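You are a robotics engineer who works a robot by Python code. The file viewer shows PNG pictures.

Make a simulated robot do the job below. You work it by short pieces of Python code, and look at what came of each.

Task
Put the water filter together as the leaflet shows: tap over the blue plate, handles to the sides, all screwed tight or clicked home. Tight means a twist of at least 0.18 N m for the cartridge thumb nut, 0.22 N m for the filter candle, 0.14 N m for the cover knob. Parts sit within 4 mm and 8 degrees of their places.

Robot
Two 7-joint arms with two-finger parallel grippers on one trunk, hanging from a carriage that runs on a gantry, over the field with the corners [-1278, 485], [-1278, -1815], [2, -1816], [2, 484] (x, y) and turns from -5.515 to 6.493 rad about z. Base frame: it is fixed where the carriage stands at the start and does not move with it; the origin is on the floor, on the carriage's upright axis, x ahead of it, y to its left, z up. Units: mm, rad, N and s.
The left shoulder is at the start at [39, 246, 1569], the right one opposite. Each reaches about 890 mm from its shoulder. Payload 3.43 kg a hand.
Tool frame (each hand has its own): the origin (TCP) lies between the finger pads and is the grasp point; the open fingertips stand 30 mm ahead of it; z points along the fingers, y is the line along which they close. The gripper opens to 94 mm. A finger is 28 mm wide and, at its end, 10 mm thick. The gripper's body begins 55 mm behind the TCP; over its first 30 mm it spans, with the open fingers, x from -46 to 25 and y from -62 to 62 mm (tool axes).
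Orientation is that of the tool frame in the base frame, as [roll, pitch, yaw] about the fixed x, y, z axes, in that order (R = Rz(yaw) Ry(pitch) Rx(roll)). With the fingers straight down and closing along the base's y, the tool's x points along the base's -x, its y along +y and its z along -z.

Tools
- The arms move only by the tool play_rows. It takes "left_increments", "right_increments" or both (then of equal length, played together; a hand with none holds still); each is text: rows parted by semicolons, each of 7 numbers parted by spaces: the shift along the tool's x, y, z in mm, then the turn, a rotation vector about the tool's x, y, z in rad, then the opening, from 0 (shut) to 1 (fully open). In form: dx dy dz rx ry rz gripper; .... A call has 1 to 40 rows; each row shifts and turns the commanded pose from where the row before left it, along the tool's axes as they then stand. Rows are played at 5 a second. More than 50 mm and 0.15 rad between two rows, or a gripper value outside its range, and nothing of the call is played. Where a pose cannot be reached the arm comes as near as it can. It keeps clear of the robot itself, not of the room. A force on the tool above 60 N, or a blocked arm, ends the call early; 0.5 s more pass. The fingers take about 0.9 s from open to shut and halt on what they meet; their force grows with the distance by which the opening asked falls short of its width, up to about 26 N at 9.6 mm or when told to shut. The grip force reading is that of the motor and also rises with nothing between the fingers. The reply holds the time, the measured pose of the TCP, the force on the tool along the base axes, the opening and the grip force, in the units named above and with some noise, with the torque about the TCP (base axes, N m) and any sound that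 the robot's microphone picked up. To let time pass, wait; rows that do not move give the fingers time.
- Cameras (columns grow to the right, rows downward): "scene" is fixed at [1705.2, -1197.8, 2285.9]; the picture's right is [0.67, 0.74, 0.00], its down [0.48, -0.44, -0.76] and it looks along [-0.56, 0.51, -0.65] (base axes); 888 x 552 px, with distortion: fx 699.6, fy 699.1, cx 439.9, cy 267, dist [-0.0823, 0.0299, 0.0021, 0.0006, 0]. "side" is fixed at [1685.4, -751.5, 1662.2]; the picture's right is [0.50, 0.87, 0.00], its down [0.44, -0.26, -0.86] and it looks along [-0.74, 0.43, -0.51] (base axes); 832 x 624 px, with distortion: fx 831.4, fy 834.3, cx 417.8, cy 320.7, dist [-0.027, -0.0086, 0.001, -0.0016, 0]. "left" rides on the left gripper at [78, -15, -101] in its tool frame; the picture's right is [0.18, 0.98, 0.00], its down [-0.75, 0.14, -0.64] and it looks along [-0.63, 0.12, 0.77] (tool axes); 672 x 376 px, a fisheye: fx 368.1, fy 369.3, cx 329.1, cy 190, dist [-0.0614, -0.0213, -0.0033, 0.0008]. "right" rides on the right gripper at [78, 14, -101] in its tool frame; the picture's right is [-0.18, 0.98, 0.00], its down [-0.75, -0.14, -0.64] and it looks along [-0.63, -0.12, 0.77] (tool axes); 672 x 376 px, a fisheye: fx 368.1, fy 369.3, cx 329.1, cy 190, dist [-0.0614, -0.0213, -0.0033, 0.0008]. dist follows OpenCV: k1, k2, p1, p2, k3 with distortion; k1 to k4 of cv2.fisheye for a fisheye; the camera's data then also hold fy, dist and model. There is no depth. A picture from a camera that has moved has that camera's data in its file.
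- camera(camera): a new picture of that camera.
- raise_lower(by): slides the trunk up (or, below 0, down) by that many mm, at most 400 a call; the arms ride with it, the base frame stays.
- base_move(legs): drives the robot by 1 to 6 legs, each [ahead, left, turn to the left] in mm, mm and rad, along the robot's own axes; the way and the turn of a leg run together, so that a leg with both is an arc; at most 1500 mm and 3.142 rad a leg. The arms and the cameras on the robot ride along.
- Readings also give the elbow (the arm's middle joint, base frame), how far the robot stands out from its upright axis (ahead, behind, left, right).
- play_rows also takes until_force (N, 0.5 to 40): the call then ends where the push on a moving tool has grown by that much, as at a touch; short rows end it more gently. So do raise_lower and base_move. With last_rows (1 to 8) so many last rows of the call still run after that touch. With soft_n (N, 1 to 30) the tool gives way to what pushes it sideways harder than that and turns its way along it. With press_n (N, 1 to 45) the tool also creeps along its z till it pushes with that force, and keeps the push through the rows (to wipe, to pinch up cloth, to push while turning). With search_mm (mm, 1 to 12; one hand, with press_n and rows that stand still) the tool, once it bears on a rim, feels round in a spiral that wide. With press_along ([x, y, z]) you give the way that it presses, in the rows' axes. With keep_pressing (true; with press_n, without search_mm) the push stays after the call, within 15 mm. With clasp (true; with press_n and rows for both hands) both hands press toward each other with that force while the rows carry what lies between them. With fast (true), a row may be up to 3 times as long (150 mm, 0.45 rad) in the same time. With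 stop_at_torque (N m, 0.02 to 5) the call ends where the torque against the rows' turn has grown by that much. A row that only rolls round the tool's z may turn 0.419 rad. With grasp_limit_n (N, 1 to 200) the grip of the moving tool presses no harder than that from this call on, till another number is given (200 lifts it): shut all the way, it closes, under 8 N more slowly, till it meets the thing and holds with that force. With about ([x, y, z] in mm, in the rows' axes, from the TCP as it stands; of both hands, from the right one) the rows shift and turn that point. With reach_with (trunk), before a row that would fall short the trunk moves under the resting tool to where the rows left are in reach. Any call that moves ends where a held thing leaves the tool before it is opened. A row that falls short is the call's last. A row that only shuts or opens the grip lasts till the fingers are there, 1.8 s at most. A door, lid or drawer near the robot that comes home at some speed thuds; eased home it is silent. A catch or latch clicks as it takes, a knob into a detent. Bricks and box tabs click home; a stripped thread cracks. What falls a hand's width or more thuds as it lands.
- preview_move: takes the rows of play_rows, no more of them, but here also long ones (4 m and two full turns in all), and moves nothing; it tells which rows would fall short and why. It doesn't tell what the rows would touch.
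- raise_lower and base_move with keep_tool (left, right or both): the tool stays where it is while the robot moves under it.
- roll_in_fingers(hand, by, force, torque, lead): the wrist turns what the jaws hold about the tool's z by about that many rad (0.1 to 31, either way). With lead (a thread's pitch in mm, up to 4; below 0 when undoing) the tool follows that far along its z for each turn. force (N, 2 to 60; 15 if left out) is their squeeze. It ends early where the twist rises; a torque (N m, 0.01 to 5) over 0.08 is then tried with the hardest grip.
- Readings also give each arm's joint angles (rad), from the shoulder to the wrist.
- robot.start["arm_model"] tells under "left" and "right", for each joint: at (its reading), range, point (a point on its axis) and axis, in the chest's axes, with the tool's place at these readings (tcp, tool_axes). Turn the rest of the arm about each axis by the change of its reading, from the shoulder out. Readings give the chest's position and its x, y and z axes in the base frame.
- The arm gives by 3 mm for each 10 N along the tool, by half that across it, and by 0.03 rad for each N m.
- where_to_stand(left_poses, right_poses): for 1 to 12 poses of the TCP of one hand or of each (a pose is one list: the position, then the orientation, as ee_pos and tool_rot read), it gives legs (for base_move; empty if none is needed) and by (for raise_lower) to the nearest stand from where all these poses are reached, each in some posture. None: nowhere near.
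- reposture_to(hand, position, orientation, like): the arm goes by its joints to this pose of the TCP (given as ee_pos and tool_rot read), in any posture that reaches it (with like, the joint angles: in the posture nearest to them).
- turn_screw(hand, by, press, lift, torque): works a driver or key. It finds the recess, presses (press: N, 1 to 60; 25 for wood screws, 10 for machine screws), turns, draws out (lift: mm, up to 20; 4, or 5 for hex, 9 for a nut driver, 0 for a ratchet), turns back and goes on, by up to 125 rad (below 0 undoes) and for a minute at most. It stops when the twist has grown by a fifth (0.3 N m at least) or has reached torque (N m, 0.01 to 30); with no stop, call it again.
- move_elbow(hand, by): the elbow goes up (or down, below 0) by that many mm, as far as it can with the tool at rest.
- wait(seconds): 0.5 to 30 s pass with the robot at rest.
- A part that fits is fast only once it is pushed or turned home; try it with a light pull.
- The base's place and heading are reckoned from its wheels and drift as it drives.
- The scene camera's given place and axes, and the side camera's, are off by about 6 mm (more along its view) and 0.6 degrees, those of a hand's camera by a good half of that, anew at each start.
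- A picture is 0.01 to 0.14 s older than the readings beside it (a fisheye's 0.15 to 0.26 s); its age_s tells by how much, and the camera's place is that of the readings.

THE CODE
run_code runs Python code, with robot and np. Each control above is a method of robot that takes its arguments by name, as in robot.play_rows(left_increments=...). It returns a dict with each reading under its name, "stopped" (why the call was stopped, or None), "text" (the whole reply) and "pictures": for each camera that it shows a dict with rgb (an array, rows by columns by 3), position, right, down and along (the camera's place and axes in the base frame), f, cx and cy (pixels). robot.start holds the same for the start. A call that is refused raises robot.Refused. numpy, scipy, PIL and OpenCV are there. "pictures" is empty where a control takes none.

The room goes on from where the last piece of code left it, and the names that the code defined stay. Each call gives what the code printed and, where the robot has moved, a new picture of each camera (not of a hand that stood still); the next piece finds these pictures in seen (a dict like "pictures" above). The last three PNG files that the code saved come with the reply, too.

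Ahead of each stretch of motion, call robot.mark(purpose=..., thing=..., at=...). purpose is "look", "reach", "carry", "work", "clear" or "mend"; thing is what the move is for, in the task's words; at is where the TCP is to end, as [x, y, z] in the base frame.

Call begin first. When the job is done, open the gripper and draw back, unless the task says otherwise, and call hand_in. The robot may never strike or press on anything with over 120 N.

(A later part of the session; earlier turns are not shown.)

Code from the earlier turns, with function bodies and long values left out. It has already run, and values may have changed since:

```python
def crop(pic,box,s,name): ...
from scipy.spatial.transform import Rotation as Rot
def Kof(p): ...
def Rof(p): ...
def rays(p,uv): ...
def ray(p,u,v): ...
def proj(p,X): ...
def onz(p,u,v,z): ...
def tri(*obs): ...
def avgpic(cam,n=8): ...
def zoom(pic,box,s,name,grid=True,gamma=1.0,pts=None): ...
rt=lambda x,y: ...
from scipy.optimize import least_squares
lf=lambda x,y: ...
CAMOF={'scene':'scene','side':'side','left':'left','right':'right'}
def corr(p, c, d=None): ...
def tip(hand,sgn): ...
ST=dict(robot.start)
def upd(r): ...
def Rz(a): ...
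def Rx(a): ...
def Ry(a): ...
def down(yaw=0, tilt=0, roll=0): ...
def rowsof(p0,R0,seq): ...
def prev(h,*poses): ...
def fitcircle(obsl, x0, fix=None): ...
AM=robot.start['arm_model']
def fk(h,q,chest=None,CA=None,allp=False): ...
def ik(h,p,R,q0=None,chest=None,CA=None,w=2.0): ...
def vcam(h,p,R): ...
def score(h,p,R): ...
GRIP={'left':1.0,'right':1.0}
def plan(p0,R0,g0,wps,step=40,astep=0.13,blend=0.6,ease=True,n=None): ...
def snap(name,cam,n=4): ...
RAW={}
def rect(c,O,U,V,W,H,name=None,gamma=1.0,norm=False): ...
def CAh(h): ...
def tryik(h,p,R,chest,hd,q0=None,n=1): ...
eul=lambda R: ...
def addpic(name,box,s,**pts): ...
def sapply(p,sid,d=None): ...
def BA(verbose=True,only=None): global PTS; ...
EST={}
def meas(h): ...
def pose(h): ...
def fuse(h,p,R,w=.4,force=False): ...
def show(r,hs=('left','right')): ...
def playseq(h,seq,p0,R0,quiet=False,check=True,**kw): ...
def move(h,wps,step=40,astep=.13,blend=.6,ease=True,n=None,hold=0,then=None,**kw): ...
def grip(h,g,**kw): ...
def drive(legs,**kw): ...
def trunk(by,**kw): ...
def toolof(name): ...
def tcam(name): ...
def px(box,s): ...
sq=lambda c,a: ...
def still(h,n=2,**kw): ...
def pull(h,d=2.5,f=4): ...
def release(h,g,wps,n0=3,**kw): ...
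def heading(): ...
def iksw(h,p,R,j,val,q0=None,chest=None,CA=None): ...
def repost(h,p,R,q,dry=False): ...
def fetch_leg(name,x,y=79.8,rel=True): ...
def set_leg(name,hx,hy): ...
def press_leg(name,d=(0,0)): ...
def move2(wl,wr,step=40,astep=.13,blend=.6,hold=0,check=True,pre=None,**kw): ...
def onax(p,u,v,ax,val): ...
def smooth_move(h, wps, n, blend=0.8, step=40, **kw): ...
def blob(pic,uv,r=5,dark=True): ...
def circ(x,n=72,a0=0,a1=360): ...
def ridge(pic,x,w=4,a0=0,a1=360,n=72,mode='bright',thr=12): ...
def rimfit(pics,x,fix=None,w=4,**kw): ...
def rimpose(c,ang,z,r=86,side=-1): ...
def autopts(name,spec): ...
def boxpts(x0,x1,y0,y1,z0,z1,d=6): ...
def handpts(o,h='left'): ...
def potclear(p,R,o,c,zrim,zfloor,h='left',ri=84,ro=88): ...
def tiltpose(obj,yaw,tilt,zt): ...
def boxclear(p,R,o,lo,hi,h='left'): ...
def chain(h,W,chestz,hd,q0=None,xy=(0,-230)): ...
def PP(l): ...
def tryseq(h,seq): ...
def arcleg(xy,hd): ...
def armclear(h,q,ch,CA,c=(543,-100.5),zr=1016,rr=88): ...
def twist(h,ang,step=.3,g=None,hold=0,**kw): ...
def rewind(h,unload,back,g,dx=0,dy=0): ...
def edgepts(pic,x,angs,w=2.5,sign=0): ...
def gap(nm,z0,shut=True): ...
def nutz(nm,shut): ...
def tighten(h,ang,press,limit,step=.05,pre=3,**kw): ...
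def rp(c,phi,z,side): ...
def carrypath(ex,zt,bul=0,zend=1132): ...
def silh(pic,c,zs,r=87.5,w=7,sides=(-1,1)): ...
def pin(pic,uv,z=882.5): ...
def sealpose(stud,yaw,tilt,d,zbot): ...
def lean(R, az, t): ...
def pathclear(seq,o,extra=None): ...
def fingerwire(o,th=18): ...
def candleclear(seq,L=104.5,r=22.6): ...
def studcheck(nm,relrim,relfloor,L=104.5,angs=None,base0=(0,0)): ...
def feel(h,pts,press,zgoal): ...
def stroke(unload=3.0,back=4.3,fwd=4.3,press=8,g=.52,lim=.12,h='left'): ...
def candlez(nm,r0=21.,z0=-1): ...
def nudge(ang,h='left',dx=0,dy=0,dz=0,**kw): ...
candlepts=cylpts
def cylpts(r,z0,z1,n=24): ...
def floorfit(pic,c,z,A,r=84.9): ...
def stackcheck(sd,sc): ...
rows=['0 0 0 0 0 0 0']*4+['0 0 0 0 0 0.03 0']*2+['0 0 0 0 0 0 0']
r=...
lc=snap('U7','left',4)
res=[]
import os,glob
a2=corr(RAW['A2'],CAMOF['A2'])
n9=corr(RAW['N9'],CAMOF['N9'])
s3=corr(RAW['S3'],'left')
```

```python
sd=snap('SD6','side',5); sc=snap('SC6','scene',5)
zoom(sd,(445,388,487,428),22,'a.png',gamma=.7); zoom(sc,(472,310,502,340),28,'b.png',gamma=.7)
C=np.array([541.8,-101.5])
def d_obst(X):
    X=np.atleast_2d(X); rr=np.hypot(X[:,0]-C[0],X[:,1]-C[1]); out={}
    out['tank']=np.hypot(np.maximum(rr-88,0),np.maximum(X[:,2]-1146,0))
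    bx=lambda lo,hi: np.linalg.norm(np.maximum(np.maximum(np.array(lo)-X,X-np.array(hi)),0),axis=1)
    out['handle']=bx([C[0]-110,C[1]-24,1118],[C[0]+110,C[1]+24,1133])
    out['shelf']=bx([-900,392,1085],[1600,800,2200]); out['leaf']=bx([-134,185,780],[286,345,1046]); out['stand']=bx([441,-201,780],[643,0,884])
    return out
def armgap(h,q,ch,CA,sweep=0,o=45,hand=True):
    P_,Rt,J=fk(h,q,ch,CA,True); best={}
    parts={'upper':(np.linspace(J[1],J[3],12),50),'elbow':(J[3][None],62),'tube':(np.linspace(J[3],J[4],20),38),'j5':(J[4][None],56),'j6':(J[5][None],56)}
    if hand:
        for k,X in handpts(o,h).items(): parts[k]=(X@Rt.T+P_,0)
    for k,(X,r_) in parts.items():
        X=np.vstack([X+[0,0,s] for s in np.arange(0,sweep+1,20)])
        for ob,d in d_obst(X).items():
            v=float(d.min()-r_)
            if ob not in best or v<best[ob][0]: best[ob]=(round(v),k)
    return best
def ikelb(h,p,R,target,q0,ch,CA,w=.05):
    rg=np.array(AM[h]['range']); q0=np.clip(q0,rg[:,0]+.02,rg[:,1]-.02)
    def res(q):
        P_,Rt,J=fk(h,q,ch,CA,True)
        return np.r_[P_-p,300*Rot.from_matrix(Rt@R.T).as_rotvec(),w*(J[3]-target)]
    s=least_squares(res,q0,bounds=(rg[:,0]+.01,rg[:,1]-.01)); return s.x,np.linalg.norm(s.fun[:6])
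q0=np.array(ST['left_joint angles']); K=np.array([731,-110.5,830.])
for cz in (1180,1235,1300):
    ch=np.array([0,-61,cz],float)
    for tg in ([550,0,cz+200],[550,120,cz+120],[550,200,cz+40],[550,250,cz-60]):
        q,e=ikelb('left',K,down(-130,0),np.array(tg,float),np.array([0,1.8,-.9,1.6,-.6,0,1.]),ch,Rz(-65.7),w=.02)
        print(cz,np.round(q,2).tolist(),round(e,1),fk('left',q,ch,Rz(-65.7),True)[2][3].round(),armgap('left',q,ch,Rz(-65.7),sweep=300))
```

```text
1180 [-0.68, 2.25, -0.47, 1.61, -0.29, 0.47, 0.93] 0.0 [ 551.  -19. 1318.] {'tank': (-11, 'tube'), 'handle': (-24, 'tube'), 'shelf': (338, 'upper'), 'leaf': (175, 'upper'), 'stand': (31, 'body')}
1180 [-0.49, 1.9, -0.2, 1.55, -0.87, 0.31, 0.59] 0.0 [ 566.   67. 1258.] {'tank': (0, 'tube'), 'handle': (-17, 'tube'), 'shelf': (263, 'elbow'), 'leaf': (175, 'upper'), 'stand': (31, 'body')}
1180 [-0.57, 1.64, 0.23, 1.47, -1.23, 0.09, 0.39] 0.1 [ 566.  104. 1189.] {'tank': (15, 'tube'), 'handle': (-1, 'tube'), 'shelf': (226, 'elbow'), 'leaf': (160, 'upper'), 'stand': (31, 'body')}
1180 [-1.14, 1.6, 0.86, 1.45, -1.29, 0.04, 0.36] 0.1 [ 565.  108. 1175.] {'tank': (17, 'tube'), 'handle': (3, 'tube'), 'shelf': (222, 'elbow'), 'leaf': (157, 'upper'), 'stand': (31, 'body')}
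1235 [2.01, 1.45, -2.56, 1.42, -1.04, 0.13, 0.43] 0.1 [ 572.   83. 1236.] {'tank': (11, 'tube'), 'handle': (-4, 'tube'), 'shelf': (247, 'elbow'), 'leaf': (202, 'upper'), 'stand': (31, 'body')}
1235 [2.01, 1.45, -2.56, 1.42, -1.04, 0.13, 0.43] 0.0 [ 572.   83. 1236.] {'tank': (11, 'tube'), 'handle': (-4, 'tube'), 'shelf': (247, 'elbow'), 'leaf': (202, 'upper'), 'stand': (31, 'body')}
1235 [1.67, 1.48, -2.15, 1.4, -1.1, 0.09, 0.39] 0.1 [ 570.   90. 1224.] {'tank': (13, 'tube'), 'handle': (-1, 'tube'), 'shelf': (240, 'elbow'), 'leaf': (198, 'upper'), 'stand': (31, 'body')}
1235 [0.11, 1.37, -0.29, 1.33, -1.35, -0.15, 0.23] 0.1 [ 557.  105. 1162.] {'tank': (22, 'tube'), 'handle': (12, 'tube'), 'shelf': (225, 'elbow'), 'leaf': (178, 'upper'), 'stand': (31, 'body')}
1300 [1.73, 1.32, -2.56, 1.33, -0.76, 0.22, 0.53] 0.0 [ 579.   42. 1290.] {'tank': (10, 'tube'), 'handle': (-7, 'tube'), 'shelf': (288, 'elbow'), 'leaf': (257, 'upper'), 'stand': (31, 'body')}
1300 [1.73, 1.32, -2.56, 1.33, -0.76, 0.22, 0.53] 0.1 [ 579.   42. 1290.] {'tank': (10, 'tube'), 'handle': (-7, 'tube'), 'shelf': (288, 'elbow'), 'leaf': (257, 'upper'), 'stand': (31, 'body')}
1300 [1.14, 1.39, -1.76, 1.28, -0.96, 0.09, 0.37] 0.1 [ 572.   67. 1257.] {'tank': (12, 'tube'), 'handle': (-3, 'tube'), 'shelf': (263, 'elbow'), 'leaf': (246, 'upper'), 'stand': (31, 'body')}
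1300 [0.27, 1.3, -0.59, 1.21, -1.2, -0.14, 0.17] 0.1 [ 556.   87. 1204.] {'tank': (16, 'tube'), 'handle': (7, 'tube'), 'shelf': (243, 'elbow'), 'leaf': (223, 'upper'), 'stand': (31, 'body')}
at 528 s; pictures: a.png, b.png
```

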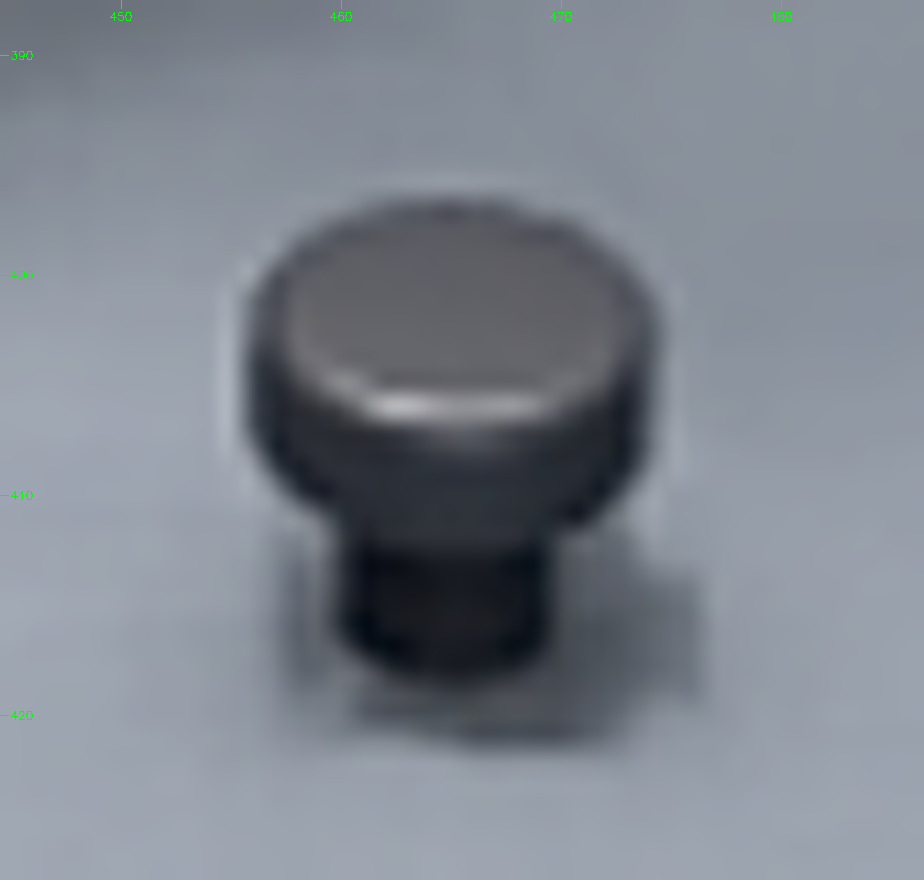

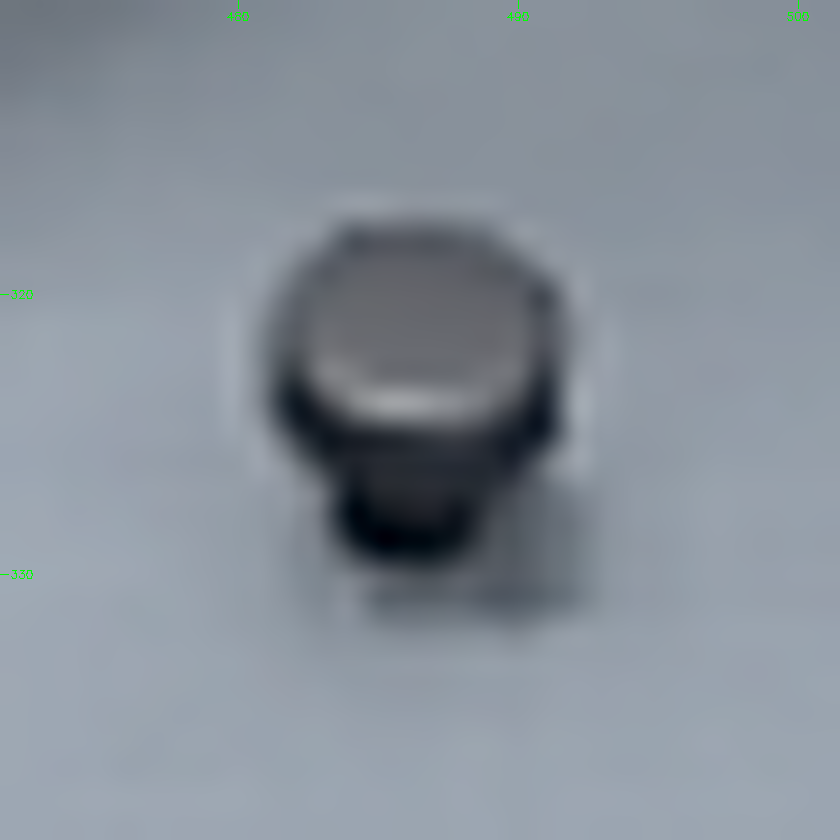

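```python
a=px((445,388,487,428),22); b=px((472,310,502,340),28)
print('knob top',*tri((sd,*a(453,312)),(sc,*b(417,322))))
print('knob foot',*tri((sd,*a(445,622)),(sc,*b(405,512))))
sd2=corr(RAW['SD2'],'side')
for xx in (100,150,200): print('chest corner',onax(sd2,318,87,0,xx))
for y in (100,170,240):
  for hd in (-66,):
    for cz in (1280,1350):
        ch=np.array([0,y,cz],float); sh=ch+Rz(hd)@[40,246,0]
        for tg in ([560,y*.5,cz+150],[600,y*.5+100,cz+40],[600,y*.5+170,cz-60]):
            q,e=ikelb('left',K,down(-130,0),np.array(tg,float),np.array([0,1.4,-1.,1.2,-.5,0,1.]),ch,Rz(hd),w=.02)
            g_=armgap('left',q,ch,Rz(hd),sweep=260)
            print(y,hd,cz,np.round(q,2).tolist(),round(e,1),fk('left',q,ch,Rz(hd),True)[2][3].round(),{k:g_[k] for k in('tank','handle','shelf')})
```

```text
knob top [ 731.3 -110.4  817.5] [0.2 0.2]
knob foot [ 729.4 -108.7  785.8] [0.5 0.5]
chest corner [ 100.   -76.3 1203.7]
chest corner [ 150.   -97.6 1218.1]
chest corner [ 200.  -118.8 1232.5]
100 -66 1280 [1.65, 0.91, -2.56, 1.08, -0.72, 0.43, 0.79] 0.1 [ 566.   64. 1271.] {'tank': (-4, 'tube'), 'handle': (-21, 'tube'), 'shelf': (178, 'upper')}
100 -66 1280 [1.59, 0.94, -2.43, 1.05, -0.81, 0.39, 0.72] 0.1 [ 568.   72. 1261.] {'tank': (-1, 'tube'), 'handle': (-19, 'tube'), 'shelf': (178, 'upper')}
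100 -66 1280 [1.17, 1.01, -1.53, 0.89, -1.2, 0.02, 0.33] 0.1 [ 565.   98. 1199.] {'tank': (16, 'tube'), 'handle': (2, 'tube'), 'shelf': (178, 'upper')}
100 -66 1350 [1.42, 0.8, -2.56, 0.88, -0.54, 0.5, 0.88] 0.1 [ 551.   37. 1286.] {'tank': (-13, 'tube'), 'handle': (-28, 'tube'), 'shelf': (178, 'upper')}
100 -66 1350 [1.41, 0.8, -2.54, 0.88, -0.56, 0.5, 0.87] 0.1 [ 551.   38. 1285.] {'tank': (-12, 'tube'), 'handle': (-28, 'tube'), 'shelf': (178, 'upper')}
100 -66 1350 [1.21, 0.86, -1.99, 0.74, -0.9, 0.31, 0.5] 0.2 [ 549.   56. 1252.] {'tank': (-8, 'tube'), 'handle': (-22, 'tube'), 'shelf': (178, 'upper')}
170 -66 1280 [1.54, 0.7, -2.56, 0.81, -0.7, 0.6, 0.86] 0.1 [ 538.   71. 1245.] {'tank': (-19, 'tube'), 'handle': (-32, 'tube'), 'shelf': (108, 'upper')}
170 -66 1280 [1.54, 0.7, -2.56, 0.81, -0.7, 0.6, 0.86] 0.1 [ 538.   71. 1245.] {'tank': (-19, 'tube'), 'handle': (-32, 'tube'), 'shelf': (108, 'upper')}
170 -66 1280 [1.43, 0.72, -2.24, 0.69, -0.94, 0.48, 0.62] 0.2 [ 537.   76. 1223.] {'tank': (-18, 'tube'), 'handle': (-28, 'tube'), 'shelf': (108, 'upper')}
170 -66 1350 [1.28, 0.58, -2.56, 0.51, -0.55, 0.71, 0.93] 0.4 [ 508.   53. 1240.] {'tank': (-36, 'tube'), 'handle': (-37, 'tube'), 'shelf': (108, 'upper')}
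170 -66 1350 [1.28, 0.58, -2.56, 0.51, -0.55, 0.71, 0.93] 0.3 [ 508.   53. 1240.] {'tank': (-36, 'tube'), 'handle': (-37, 'tube'), 'shelf': (108, 'upper')}
170 -66 1350 [1.28, 0.58, -2.56, 0.51, -0.55, 0.72, 0.93] 0.2 [ 508.   53. 1240.] {'tank': (-36, 'tube'), 'handle': (-37, 'tube'), 'shelf': (108, 'upper')}
240 -66 1280 [1.31, 0.43, -2.56, 0.27, -0.76, 0.88, 0.83] 8.1 [ 477.   82. 1174.] {'tank': (-38, 'tube'), 'handle': (-43, 'j5'), 'shelf': (38, 'upper')}
240 -66 1280 [1.31, 0.43, -2.56, 0.26, -0.76, 0.88, 0.83] 8.1 [ 477.   82. 1174.] {'tank': (-38, 'tube'), 'handle': (-44, 'j5'), 'shelf': (38, 'upper')}
240 -66 1280 [1.31, 0.43, -2.56, 0.26, -0.76, 0.88, 0.83] 8.1 [ 476.   82. 1174.] {'tank': (-38, 'tube'), 'handle': (-44, 'j5'), 'shelf': (38, 'upper')}
240 -66 1350 [0.96, 0.38, 0.25, 0.17, -0.0, -1.15, -1.57] 16.2 [ 472.  108. 1195.] {'tank': (-14, 'j5'), 'handle': (-29, 'j5'), 'shelf': (38, 'upper')}
240 -66 1350 [0.95, 0.38, 0.25, 0.17, -0.0, -1.15, -1.56] 16.2 [ 472.  108. 1194.] {'tank': (-14, 'j5'), 'handle': (-29, 'j5'), 'shelf': (38, 'upper')}
240 -66 1350 [0.95, 0.38, 0.25, 0.18, -0.0, -1.15, -1.56] 16.2 [ 472.  109. 1194.] {'tank': (-13, 'j5'), 'handle': (-29, 'j5'), 'shelf': (38, 'upper')}
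at 528 s; pictures: none, as the robot has not moved
```

```python
KH=np.array([731.3,-110.4,811.5])
for az in (45,75):
  for tl in (20,30):
    Rk=down(az-180,tl); pk=KH-Rk@[0,0,21]
    for cz in (1230,1300):
        ch=np.array([0,-61,cz],float)
        for tg in ([560,-40,cz+200],[560,60,cz+100],[560,160,cz]):
            q,e=ikelb('left',pk,Rk,np.array(tg,float),np.array([-.4,1.8,-.9,1.3,0,0.6,1.]),ch,Rz(-65.7),w=.02)
            g_=armgap('left',q,ch,Rz(-65.7),sweep=300)
            print(az,tl,cz,np.round(q,2).tolist(),round(e,1),fk('left',q,ch,Rz(-65.7),True)[2][3].round(),{k:g_[k] for k in('tank','handle','stand')})
```

```text
45 20 1230 [-1.0, 2.14, -0.5, 1.32, 0.37, 0.74, 1.08] 0.1 [ 573.  -20. 1298.] {'tank': (28, 'tube'), 'handle': (26, 'tube'), 'stand': (53, 'body')}
45 20 1230 [-0.82, 1.95, -0.29, 1.33, -0.22, 0.76, 0.68] 0.0 [ 574.   38. 1289.] {'tank': (35, 'tube'), 'handle': (31, 'tube'), 'stand': (53, 'body')}
45 20 1230 [-1.14, 1.68, 0.52, 1.22, -0.93, 0.59, 0.19] 0.1 [ 571.   88. 1227.] {'tank': (43, 'tube'), 'handle': (41, 'tube'), 'stand': (53, 'body')}
45 20 1300 [-1.14, 1.91, -0.05, 1.27, -0.14, 0.68, 0.7] 16.4 [ 579.   31. 1318.] {'tank': (41, 'tube'), 'handle': (34, 'tube'), 'stand': (46, 'tips')}
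45 20 1300 [-1.14, 1.91, -0.05, 1.27, -0.14, 0.68, 0.69] 16.4 [ 579.   32. 1318.] {'tank': (41, 'tube'), 'handle': (34, 'tube'), 'stand': (46, 'tips')}
45 20 1300 [-1.14, 1.91, -0.05, 1.27, -0.14, 0.68, 0.69] 16.4 [ 579.   32. 1318.] {'tank': (41, 'tube'), 'handle': (34, 'tube'), 'stand': (46, 'tips')}
45 30 1230 [-1.09, 2.0, -0.36, 1.16, 0.48, 0.93, 1.11] 0.1 [ 579.   16. 1264.] {'tank': (39, 'tube'), 'handle': (45, 'tips'), 'stand': (54, 'tips')}
45 30 1230 [-0.97, 1.91, -0.24, 1.2, 0.05, 0.96, 0.81] 0.0 [ 577.   42. 1264.] {'tank': (45, 'tube'), 'handle': (45, 'tips'), 'stand': (54, 'tips')}
45 30 1230 [-1.14, 1.74, 0.33, 1.12, -0.67, 0.9, 0.29] 0.1 [ 574.   73. 1231.] {'tank': (47, 'tube'), 'handle': (45, 'tips'), 'stand': (54, 'tips')}
45 30 1300 [1.46, 1.3, -2.56, 0.99, -0.24, 0.96, 0.55] 0.1 [ 577.   42. 1262.] {'tank': (41, 'tube'), 'handle': (45, 'tips'), 'stand': (54, 'tips')}
45 30 1300 [1.46, 1.3, -2.56, 0.99, -0.24, 0.96, 0.55] 0.1 [ 577.   42. 1262.] {'tank': (41, 'tube'), 'handle': (45, 'tips'), 'stand': (54, 'tips')}
45 30 1300 [1.34, 1.32, -2.35, 0.97, -0.42, 0.94, 0.41] 0.1 [ 575.   46. 1254.] {'tank': (40, 'tube'), 'handle': (45, 'tips'), 'stand': (54, 'tips')}
75 20 1230 [-0.93, 2.18, -0.64, 1.47, 0.48, 0.48, 1.58] 0.1 [ 569.  -21. 1315.] {'tank': (27, 'tube'), 'handle': (29, 'body'), 'stand': (38, 'body')}
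75 20 1230 [-0.62, 1.97, -0.55, 1.49, -0.01, 0.53, 1.26] 0.0 [ 568.   53. 1309.] {'tank': (38, 'tube'), 'handle': (29, 'body'), 'stand': (38, 'body')}
75 20 1230 [1.19, 1.65, -1.72, 1.42, -0.81, 0.37, 0.74] 0.0 [ 552.  141. 1224.] {'tank': (51, 'body'), 'handle': (29, 'body'), 'stand': (38, 'body')}
75 20 1300 [1.71, 1.49, -2.56, 1.31, -0.48, 0.44, 0.87] 0.1 [ 567.  100. 1280.] {'tank': (48, 'tube'), 'handle': (29, 'body'), 'stand': (39, 'body')}
75 20 1300 [1.71, 1.49, -2.56, 1.31, -0.48, 0.44, 0.87] 0.0 [ 567.  100. 1280.] {'tank': (48, 'tube'), 'handle': (29, 'body'), 'stand': (38, 'body')}
75 20 1300 [0.79, 1.52, -1.54, 1.29, -0.59, 0.41, 0.78] 0.0 [ 562.  110. 1267.] {'tank': (50, 'tube'), 'handle': (29, 'body'), 'stand': (38, 'body')}
75 30 1230 [-1.01, 2.08, -0.64, 1.37, 0.75, 0.5, 1.64] 0.1 [ 576.    1. 1288.] {'tank': (41, 'tube'), 'handle': (32, 'body'), 'stand': (42, 'body')}
75 30 1230 [-0.71, 1.94, -0.62, 1.42, 0.35, 0.6, 1.38] 0.0 [ 571.   57. 1293.] {'tank': (56, 'tube'), 'handle': (33, 'body'), 'stand': (42, 'body')}
75 30 1230 [1.08, 1.68, -1.74, 1.39, -0.57, 0.56, 0.78] 0.0 [ 548.  151. 1228.] {'tank': (56, 'body'), 'handle': (33, 'body'), 'stand': (42, 'body')}
75 30 1300 [1.6, 1.51, -2.56, 1.26, -0.21, 0.61, 0.94] 0.1 [ 564.  108. 1275.] {'tank': (56, 'body'), 'handle': (33, 'body'), 'stand': (42, 'body')}
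75 30 1300 [1.6, 1.51, -2.56, 1.26, -0.21, 0.6, 0.94] 0.0 [ 564.  108. 1275.] {'tank': (56, 'body'), 'handle': (33, 'body'), 'stand': (42, 'body')}
75 30 1300 [0.55, 1.53, -1.41, 1.25, -0.33, 0.59, 0.85] 0.0 [ 559.  118. 1265.] {'tank': (56, 'body'), 'handle': (33, 'body'), 'stand': (42, 'body')}
at 528 s; pictures: none, as the robot has not moved
```

```python
print('table corners',onz(sc,271,226,778),onz(sc,580,481,778))
obs=[]
for nm,(u,v) in {'N9':(450+490/3.2-.5,283/3.2-.5),'S3':(470+293/3.2-.5,273/3.2-.5)}.items(): obs.append((corr(RAW[nm],CAMOF[nm]),u,v))
print('stud top',tri(*obs))
for nm in ('S1','S3','N1','N2','N9'):
    p_=corr(RAW[nm],CAMOF[nm]); xx=[196,30,810,90]
    print(nm,p_['position'].round(),proj(p_,np.array([[196,30,812.]])))
CV=np.array([192,33,865.])
for xy,hd,cz in (((0,-61),-65.7,1595),((0,-61),-65.7,1500),((-60,-300),0,1500),((-60,-300),0,1595),((-100,-200),-20,1550)):
    print(xy,hd,cz)
    for tg in ([500,150,cz-250],[300,300,cz-250],[0,200,cz-250],[-100,0,cz-250]):
        q,e=ikelb('left',CV,down(-130,0),np.array(tg,float),np.array([-.4,.9,-.5,1.3,0,-.6,1.]),np.array([*xy,cz],float),Rz(hd),w=.02)
        print('  ',np.round(q,2).tolist(),round(e,1),fk('left',q,np.array([*xy,cz],float),Rz(hd),True)[2][3].round(),armgap('left',q,np.array([*xy,cz],float),Rz(hd)))
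```

```text
table corners [-149.7 -300.7  778. ] [1247.3 -308.2  778. ]
stud top (array([213.5,  28.1, 846.3]), array([1.2, 1.2]))
S1 [ 484. -179. 1236.] [[556.4  74. ]]
S3 [ 483. -181. 1235.] [[557.7  74.3]]
N1 [379. -81. 977.] [[553.8 193.7]]
N2 [378. -80. 935.] [[580.4 237.8]]
N9 [353.   9. 974.] [[587.2  75.2]]
(0, -61) -65.7 1595
   [-0.1, 0.74, -1.59, 1.55, 0.16, -0.8, 0.35] 0.0 [ 418.  113. 1326.] {'tank': (170, 'tube'), 'handle': (171, 'tube'), 'shelf': (217, 'elbow'), 'leaf': (52, 'cam'), 'stand': (196, 'body')}
   [-0.73, 0.44, -0.62, 1.55, 0.17, -0.72, -0.5] 0.0 [ 280.  231. 1345.] {'tank': (229, 'body'), 'handle': (215, 'j6'), 'shelf': (99, 'elbow'), 'leaf': (52, 'cam'), 'stand': (197, 'body')}
   [-0.86, -0.36, 0.27, 1.55, 0.03, -0.64, -1.58] 0.0 [  48.  160. 1362.] {'tank': (229, 'body'), 'handle': (215, 'j6'), 'shelf': (170, 'elbow'), 'leaf': (52, 'cam'), 'stand': (197, 'body')}
   [-0.85, -0.39, 0.31, 1.55, 0.02, -0.64, -1.63] 0.0 [  42.  152. 1363.] {'tank': (229, 'body'), 'handle': (215, 'j6'), 'shelf': (178, 'elbow'), 'leaf': (52, 'cam'), 'stand': (196, 'body')}
(0, -61) -65.7 1500
   [-0.1, 0.93, -1.64, 1.93, 0.27, -0.99, 0.26] 0.0 [ 461.  130. 1274.] {'tank': (140, 'elbow'), 'handle': (163, 'tube'), 'shelf': (200, 'elbow'), 'leaf': (52, 'cam'), 'stand': (197, 'body')}
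   [-0.93, 0.55, -0.57, 1.93, 0.27, -0.89, -0.58] 0.0 [ 299.  274. 1301.] {'tank': (229, 'body'), 'handle': (215, 'j6'), 'shelf': (56, 'elbow'), 'leaf': (52, 'cam'), 'stand': (197, 'body')}
   [-1.1, -0.39, 0.16, 1.94, 0.05, -0.8, -1.58] 0.0 [  18.  195. 1328.] {'tank': (229, 'body'), 'handle': (215, 'j6'), 'shelf': (135, 'elbow'), 'leaf': (52, 'cam'), 'stand': (196, 'body')}
   [-1.1, -0.39, 0.16, 1.94, 0.05, -0.8, -1.58] 0.1 [  18.  195. 1328.] {'tank': (229, 'body'), 'handle': (215, 'j6'), 'shelf': (135, 'elbow'), 'leaf': (52, 'cam'), 'stand': (196, 'body')}
(-60, -300) 0 1500
   [1.2, 0.79, -2.56, 1.73, -0.33, -0.41, 0.1] 0.1 [ 205.  174. 1385.] {'tank': (219, 'j5'), 'handle': (198, 'j5'), 'shelf': (156, 'elbow'), 'leaf': (52, 'cam'), 'stand': (196, 'body')}
   [1.11, 0.87, -2.4, 1.72, -0.4, -0.43, 0.02] 0.0 [ 181.  191. 1376.] {'tank': (221, 'j5'), 'handle': (201, 'j5'), 'shelf': (139, 'elbow'), 'leaf': (52, 'cam'), 'stand': (196, 'body')}
   [-0.08, 0.9, -0.69, 1.68, -0.85, -0.74, -0.66] 0.0 [ -13.  198. 1272.] {'tank': (229, 'body'), 'handle': (215, 'j6'), 'shelf': (132, 'elbow'), 'leaf': (52, 'cam'), 'stand': (196, 'body')}
   [-0.42, 0.19, 0.22, 1.69, -0.78, -1.2, -1.65] 0.0 [-127.   15. 1184.] {'tank': (229, 'body'), 'handle': (215, 'j6'), 'shelf': (261, 'j5'), 'leaf': (52, 'cam'), 'stand': (197, 'body')}
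(-60, -300) 0 1595
   [0.96, 0.58, -2.56, 1.34, -0.2, -0.27, 0.14] 0.1 [ 204.  118. 1406.] {'tank': (222, 'j5'), 'handle': (200, 'j5'), 'shelf': (212, 'elbow'), 'leaf': (52, 'cam'), 'stand': (196, 'body')}
   [0.86, 0.68, -2.32, 1.33, -0.29, -0.31, -0.03] 0.0 [ 176.  142. 1398.] {'tank': (224, 'j5'), 'handle': (203, 'j5'), 'shelf': (188, 'elbow'), 'leaf': (52, 'cam'), 'stand': (197, 'body')}
   [0.09, 0.76, -0.98, 1.3, -0.58, -0.59, -0.82] 0.0 [  20.  161. 1335.] {'tank': (229, 'body'), 'handle': (215, 'j6'), 'shelf': (169, 'elbow'), 'leaf': (52, 'cam'), 'stand': (197, 'body')}
   [-0.32, 0.19, 0.08, 1.33, -0.38, -0.99, -1.97] 0.0 [ -94.   12. 1270.] {'tank': (229, 'body'), 'handle': (215, 'j6'), 'shelf': (280, 'cam'), 'leaf': (52, 'cam'), 'stand': (197, 'body')}
(-100, -200) -20 1550
   [1.01, 0.71, -2.56, 1.64, -0.2, -0.48, 0.44] 0.0 [ 292.  141. 1385.] {'tank': (207, 'j5'), 'handle': (186, 'j5'), 'shelf': (189, 'elbow'), 'leaf': (52, 'cam'), 'stand': (196, 'body')}
   [0.61, 0.94, -1.92, 1.63, -0.39, -0.56, 0.07] 0.0 [ 223.  217. 1361.] {'tank': (217, 'j5'), 'handle': (197, 'j5'), 'shelf': (113, 'elbow'), 'leaf': (52, 'cam'), 'stand': (197, 'body')}
   [-0.44, 0.59, -0.3, 1.61, -0.6, -0.88, -0.88] 0.0 [  -5.  221. 1278.] {'tank': (229, 'body'), 'handle': (215, 'j6'), 'shelf': (109, 'elbow'), 'leaf': (52, 'cam'), 'stand': (197, 'body')}
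   [-0.47, -0.23, 0.4, 1.64, 0.03, -1.12, -2.41] 0.0 [-118.   -3. 1240.] {'tank': (229, 'body'), 'handle': (215, 'j6'), 'shelf': (280, 'cam'), 'leaf': (52, 'cam'), 'stand': (197, 'body')}
at 528 s; pictures: none, as the robot has not moved
```

```python
robot.mark(purpose='clear',thing='filter candle',at=[580,-104,1195])
r=upd(robot.play_rows(left_increments='0 0 -4.2 0 0 -0.008 0; 0 0 0 0 0 0 0.52')); GRIP['left']=.52; EST.pop('left',None); show(r,('left',))
p0,R0=pose('left')
Rk=down(-120,25); pk=KH-Rk@[0,0,21]; print('grasp',pk)
PH=pk+[0,0,385]
wps=[(p0+[-1,0,72],R0,.52),((650,-104,1222),down(-124,10),.55),(PH,Rk,.6)]
seq=plan(p0,R0,.52,wps,step=38,blend=.5)
seq=[(p0+[-.5,0,8],R0,.52),(p0+[-1,0,28],R0,.52)]+seq[1:]
for s in seq: print(s[0])
print(pathclear(seq[2:],56))
robot.mark(purpose='reach',thing='cover knob',at=pk.round().tolist())
r=playseq('left',seq+[seq[-1]],p0,R0)
q=np.array(r['left_joint angles']); ch=np.array(r['chest position']); CA=np.array(r['chest axes']).T
print(r['left_elbow'],ch,armgap('left',q,ch-[0,0,385],CA,sweep=385,o=56))
```

```text
t 528.8 stopped: None
  left [580.5, -100.9, 1127.6] ytr [-127.7    0.1   -0. ] F [0.0, -0.7, -0.2] T [-0.01, 0.01, 0.02] open 48.8 grip 0.0 q [-0.81, 1.83, -0.12, 1.91, -0.62, -0.09, 0.88]
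grasp [ 735.7 -102.7  830.5]
[ 580.  -100.9 1135.6]
[ 579.5 -100.9 1155.6]
[ 579.9 -100.9 1181.6]
[ 595.9 -101.6 1204.6]
[ 628.9 -103.1 1215.3]
[ 662.7 -103.8 1220.7]
[ 697.5 -103.3 1218.4]
[ 723.6 -102.9 1216.5]
[ 735.7 -102.7 1215.5]
{'tips': (9.9, 0), 'fing': (37.0, 0), 'body': (92.0, 0), 'box': (97.8, 0), 'wrist': (142.6, 0), 'cam': (129.1, 0), 'handle': (22.1, 0)}
t 531.2 stopped: None
  left [735.0, -105.0, 1217.8] ytr [-120.5   25.4    0.1] F [1.8, 0.4, 0.2] T [0.01, -0.03, 0.01] open 55.6 grip 0.1 q [-0.34, 1.81, -0.54, 1.39, -0.41, 0.72, 0.74]
[562.6, 96.4, 1644.4] [  -0.9  -60.4 1593.2] {'tank': (53, 'tube'), 'handle': (37, 'fing'), 'shelf': (233, 'elbow'), 'leaf': (188, 'upper'), 'stand': (46, 'fing')}
at 531 s; pictures: scene, left, side
```

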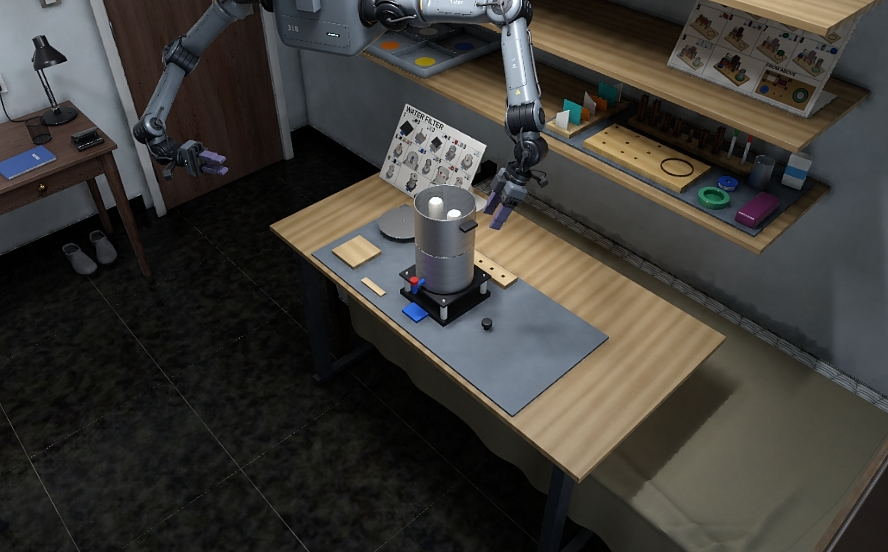

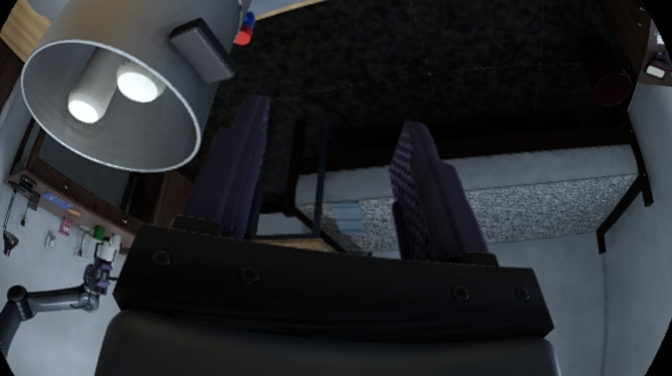

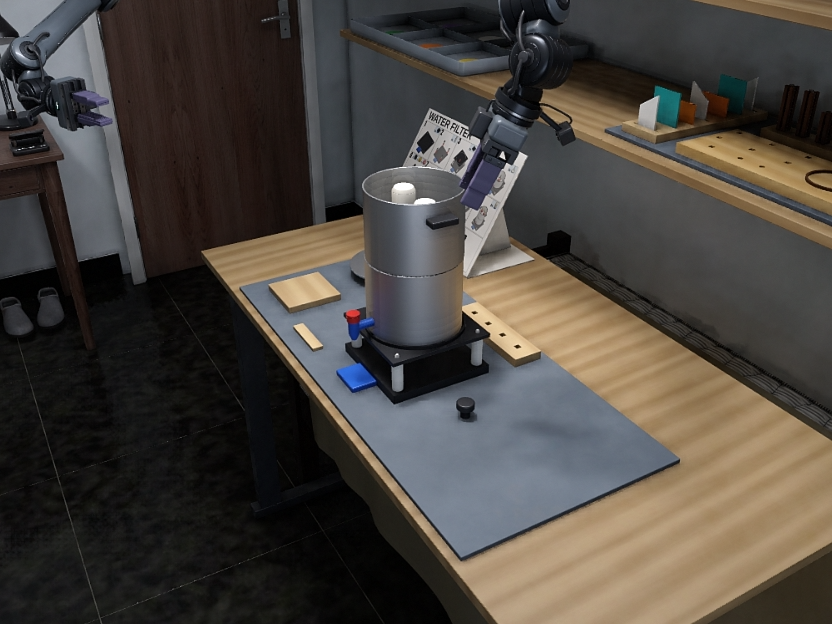

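```python
r=trunk(-362)
pic=snap('V1','left',4); sd=snap('SD7','side',3)
KF=np.array([731,-110.2,787.])
KP=((0,8),(18,8),(18,15.3),(28,15.3),(30.5,12.5))
X=candlepts(KF,[0,0,1.],prof=KP,n=30); uv=proj(pic,X); print(uv.min(0),uv.max(0))
zoom(pic,(260,0,420,150),6.5,'a.png',pts=uv,gamma=.6)
tp,Rt=toolof('V1'); o=55.6
tips=np.array([[x,k*(o/2+t),30] for x in(-14,14) for k in(-1,1) for t in (0,10)])@Rt.T+tp
zoom(sd,(435,360,505,430),14,'b.png',pts=np.vstack([proj(sd,tips),proj(sd,X)]),gamma=.7)
```

```text
t 536.0 stopped: None
  left [735.6, -105.5, 856.9] ytr [-120.4   25.3    0.1] F [-0.4, 0.5, -0.4] T [0.03, -0.01, 0.01] open 55.6 grip 0.1 q [-0.38, 1.82, -0.52, 1.39, -0.38, 0.72, 0.76]
  right [-9.1, -505.1, 832.3] ytr [114.1  -0.1 -89.8] F [0.5, 0.3, 0.3] T [0.0, 0.0, 0.02] open 27.8 grip 0.1 q [0.33, 0.83, -0.71, 1.37, -1.06, 0.94, -1.5]
[-1.4, -61.9, 1234.0]
[296.1  43.2] [366.2 119.7]
at 536 s; pictures: scene, right, left, side, a.png, b.png
```

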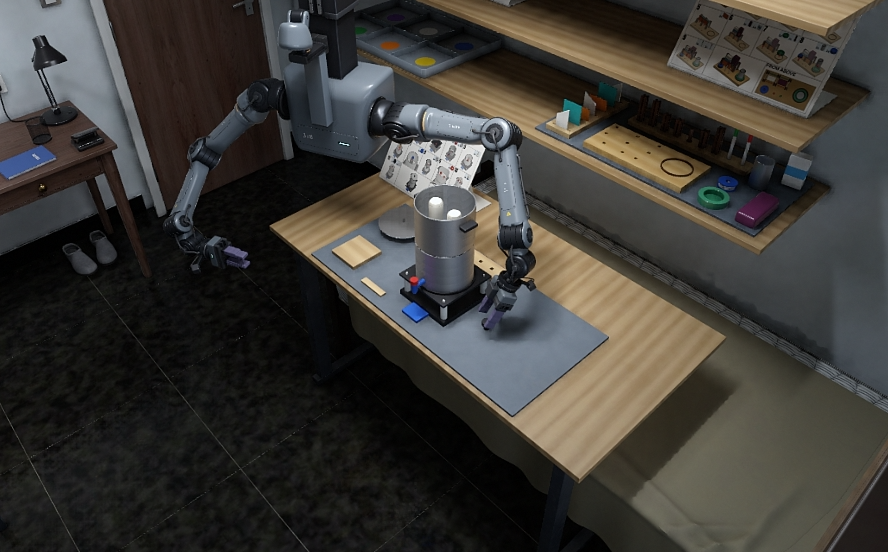

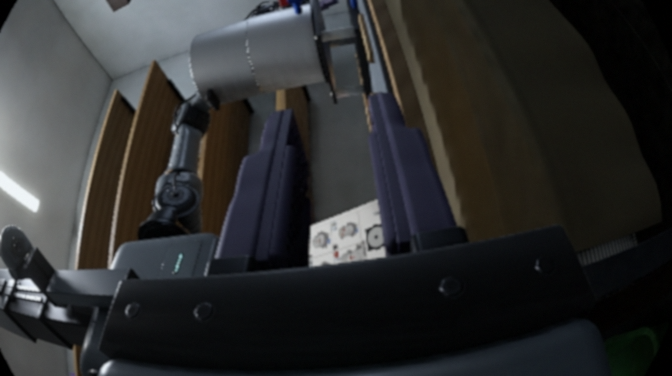

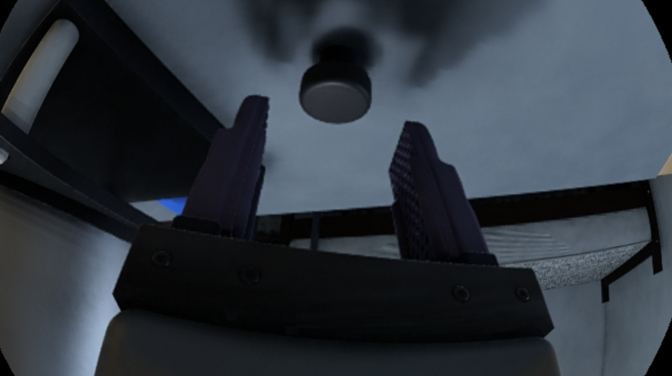

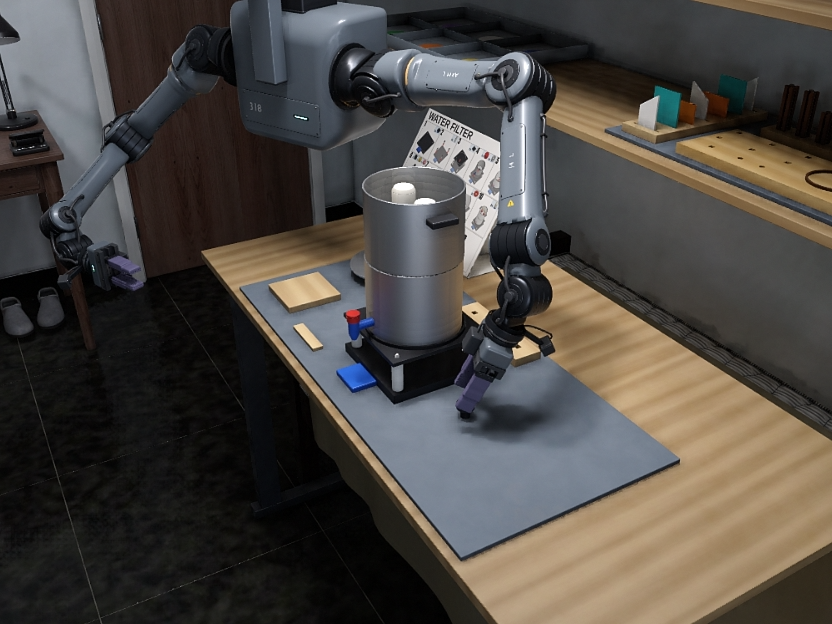

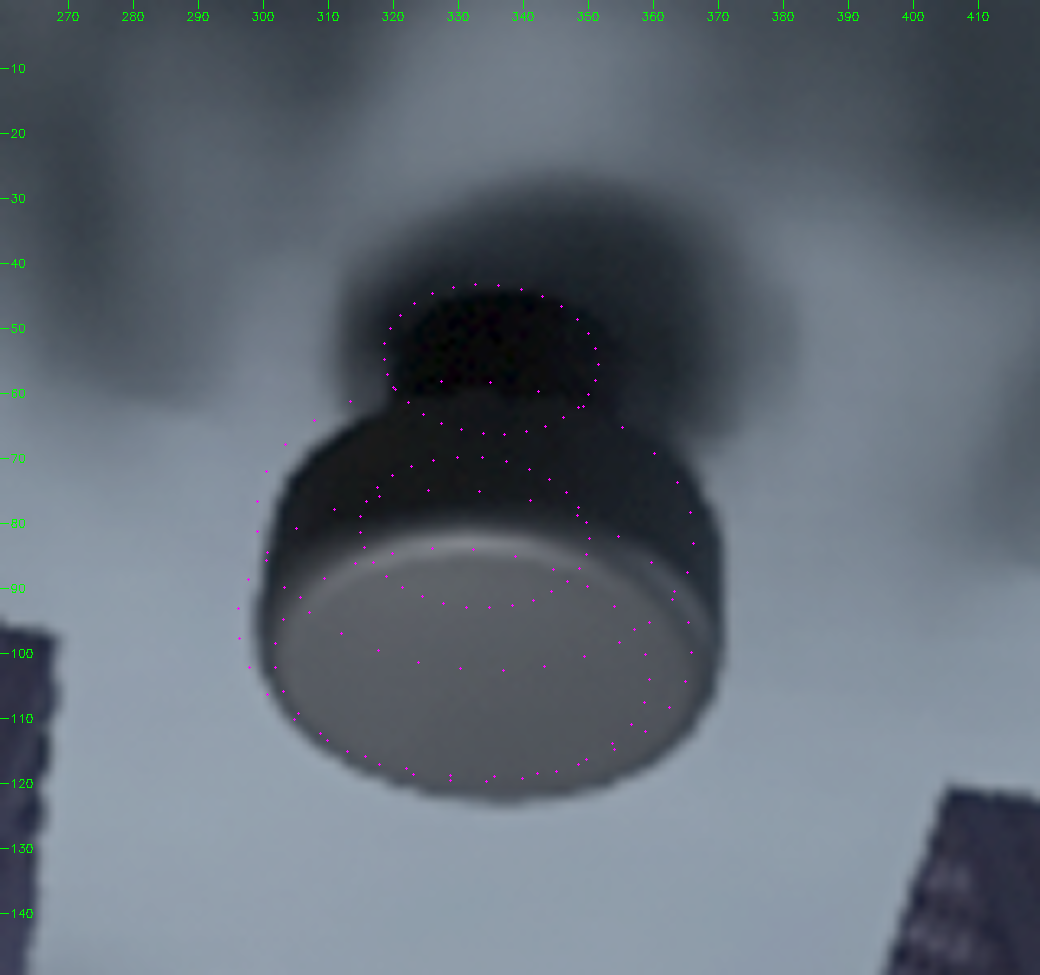

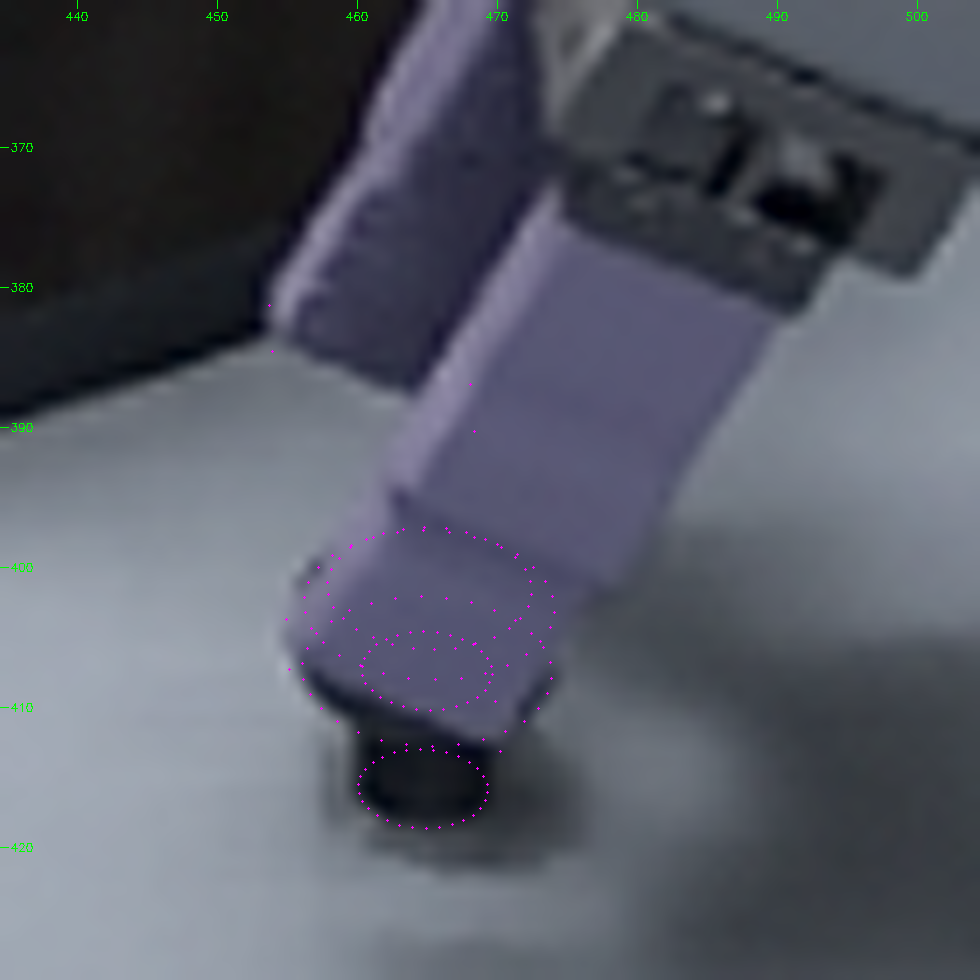

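```python
kt=onz(pic,334.6,102.3,817.5); print(kt,tp)
p0,R0=pose('left')
KH=kt-[0,0,6.3]+(p0-tp)*.5; pk=KH-Rk@[0,0,21]; print(pk)
r=move('left',[(pk,Rk,.48)],step=14,then=0)
pic=snap('V2','left',4); T=tcam('V2'); tp,Rt=toolof('V2')
Kt=Rt.T@(kt-[0,0,30.5]-tp); Kt[1]=0; KA=Rt.T@[0,0,1.]; print(Kt,KA)
zoom(T,(260,40,420,190),6.5,'a.png',pts=proj(T,candlepts(Kt,KA,prof=KP,n=30)),gamma=.5)
```

```text
[ 732.9 -110.3  817.5] [ 736.9 -105.9  856.4]
[ 736.7 -102.5  830.5]
t 538.2 stopped: None
  left [735.5, -103.5, 830.7] ytr [-120.1   24.9   -0.3] F [-0.3, 0.3, -0.7] T [0.0, 0.0, 0.0] open 30.3 grip 26.2 q [-0.56, 1.76, -0.33, 1.32, -0.42, 0.7, 0.72]
[11.1  0.  43.2] [-0.4 -0.  -0.9]
at 538 s; pictures: scene, left, side, a.png
```

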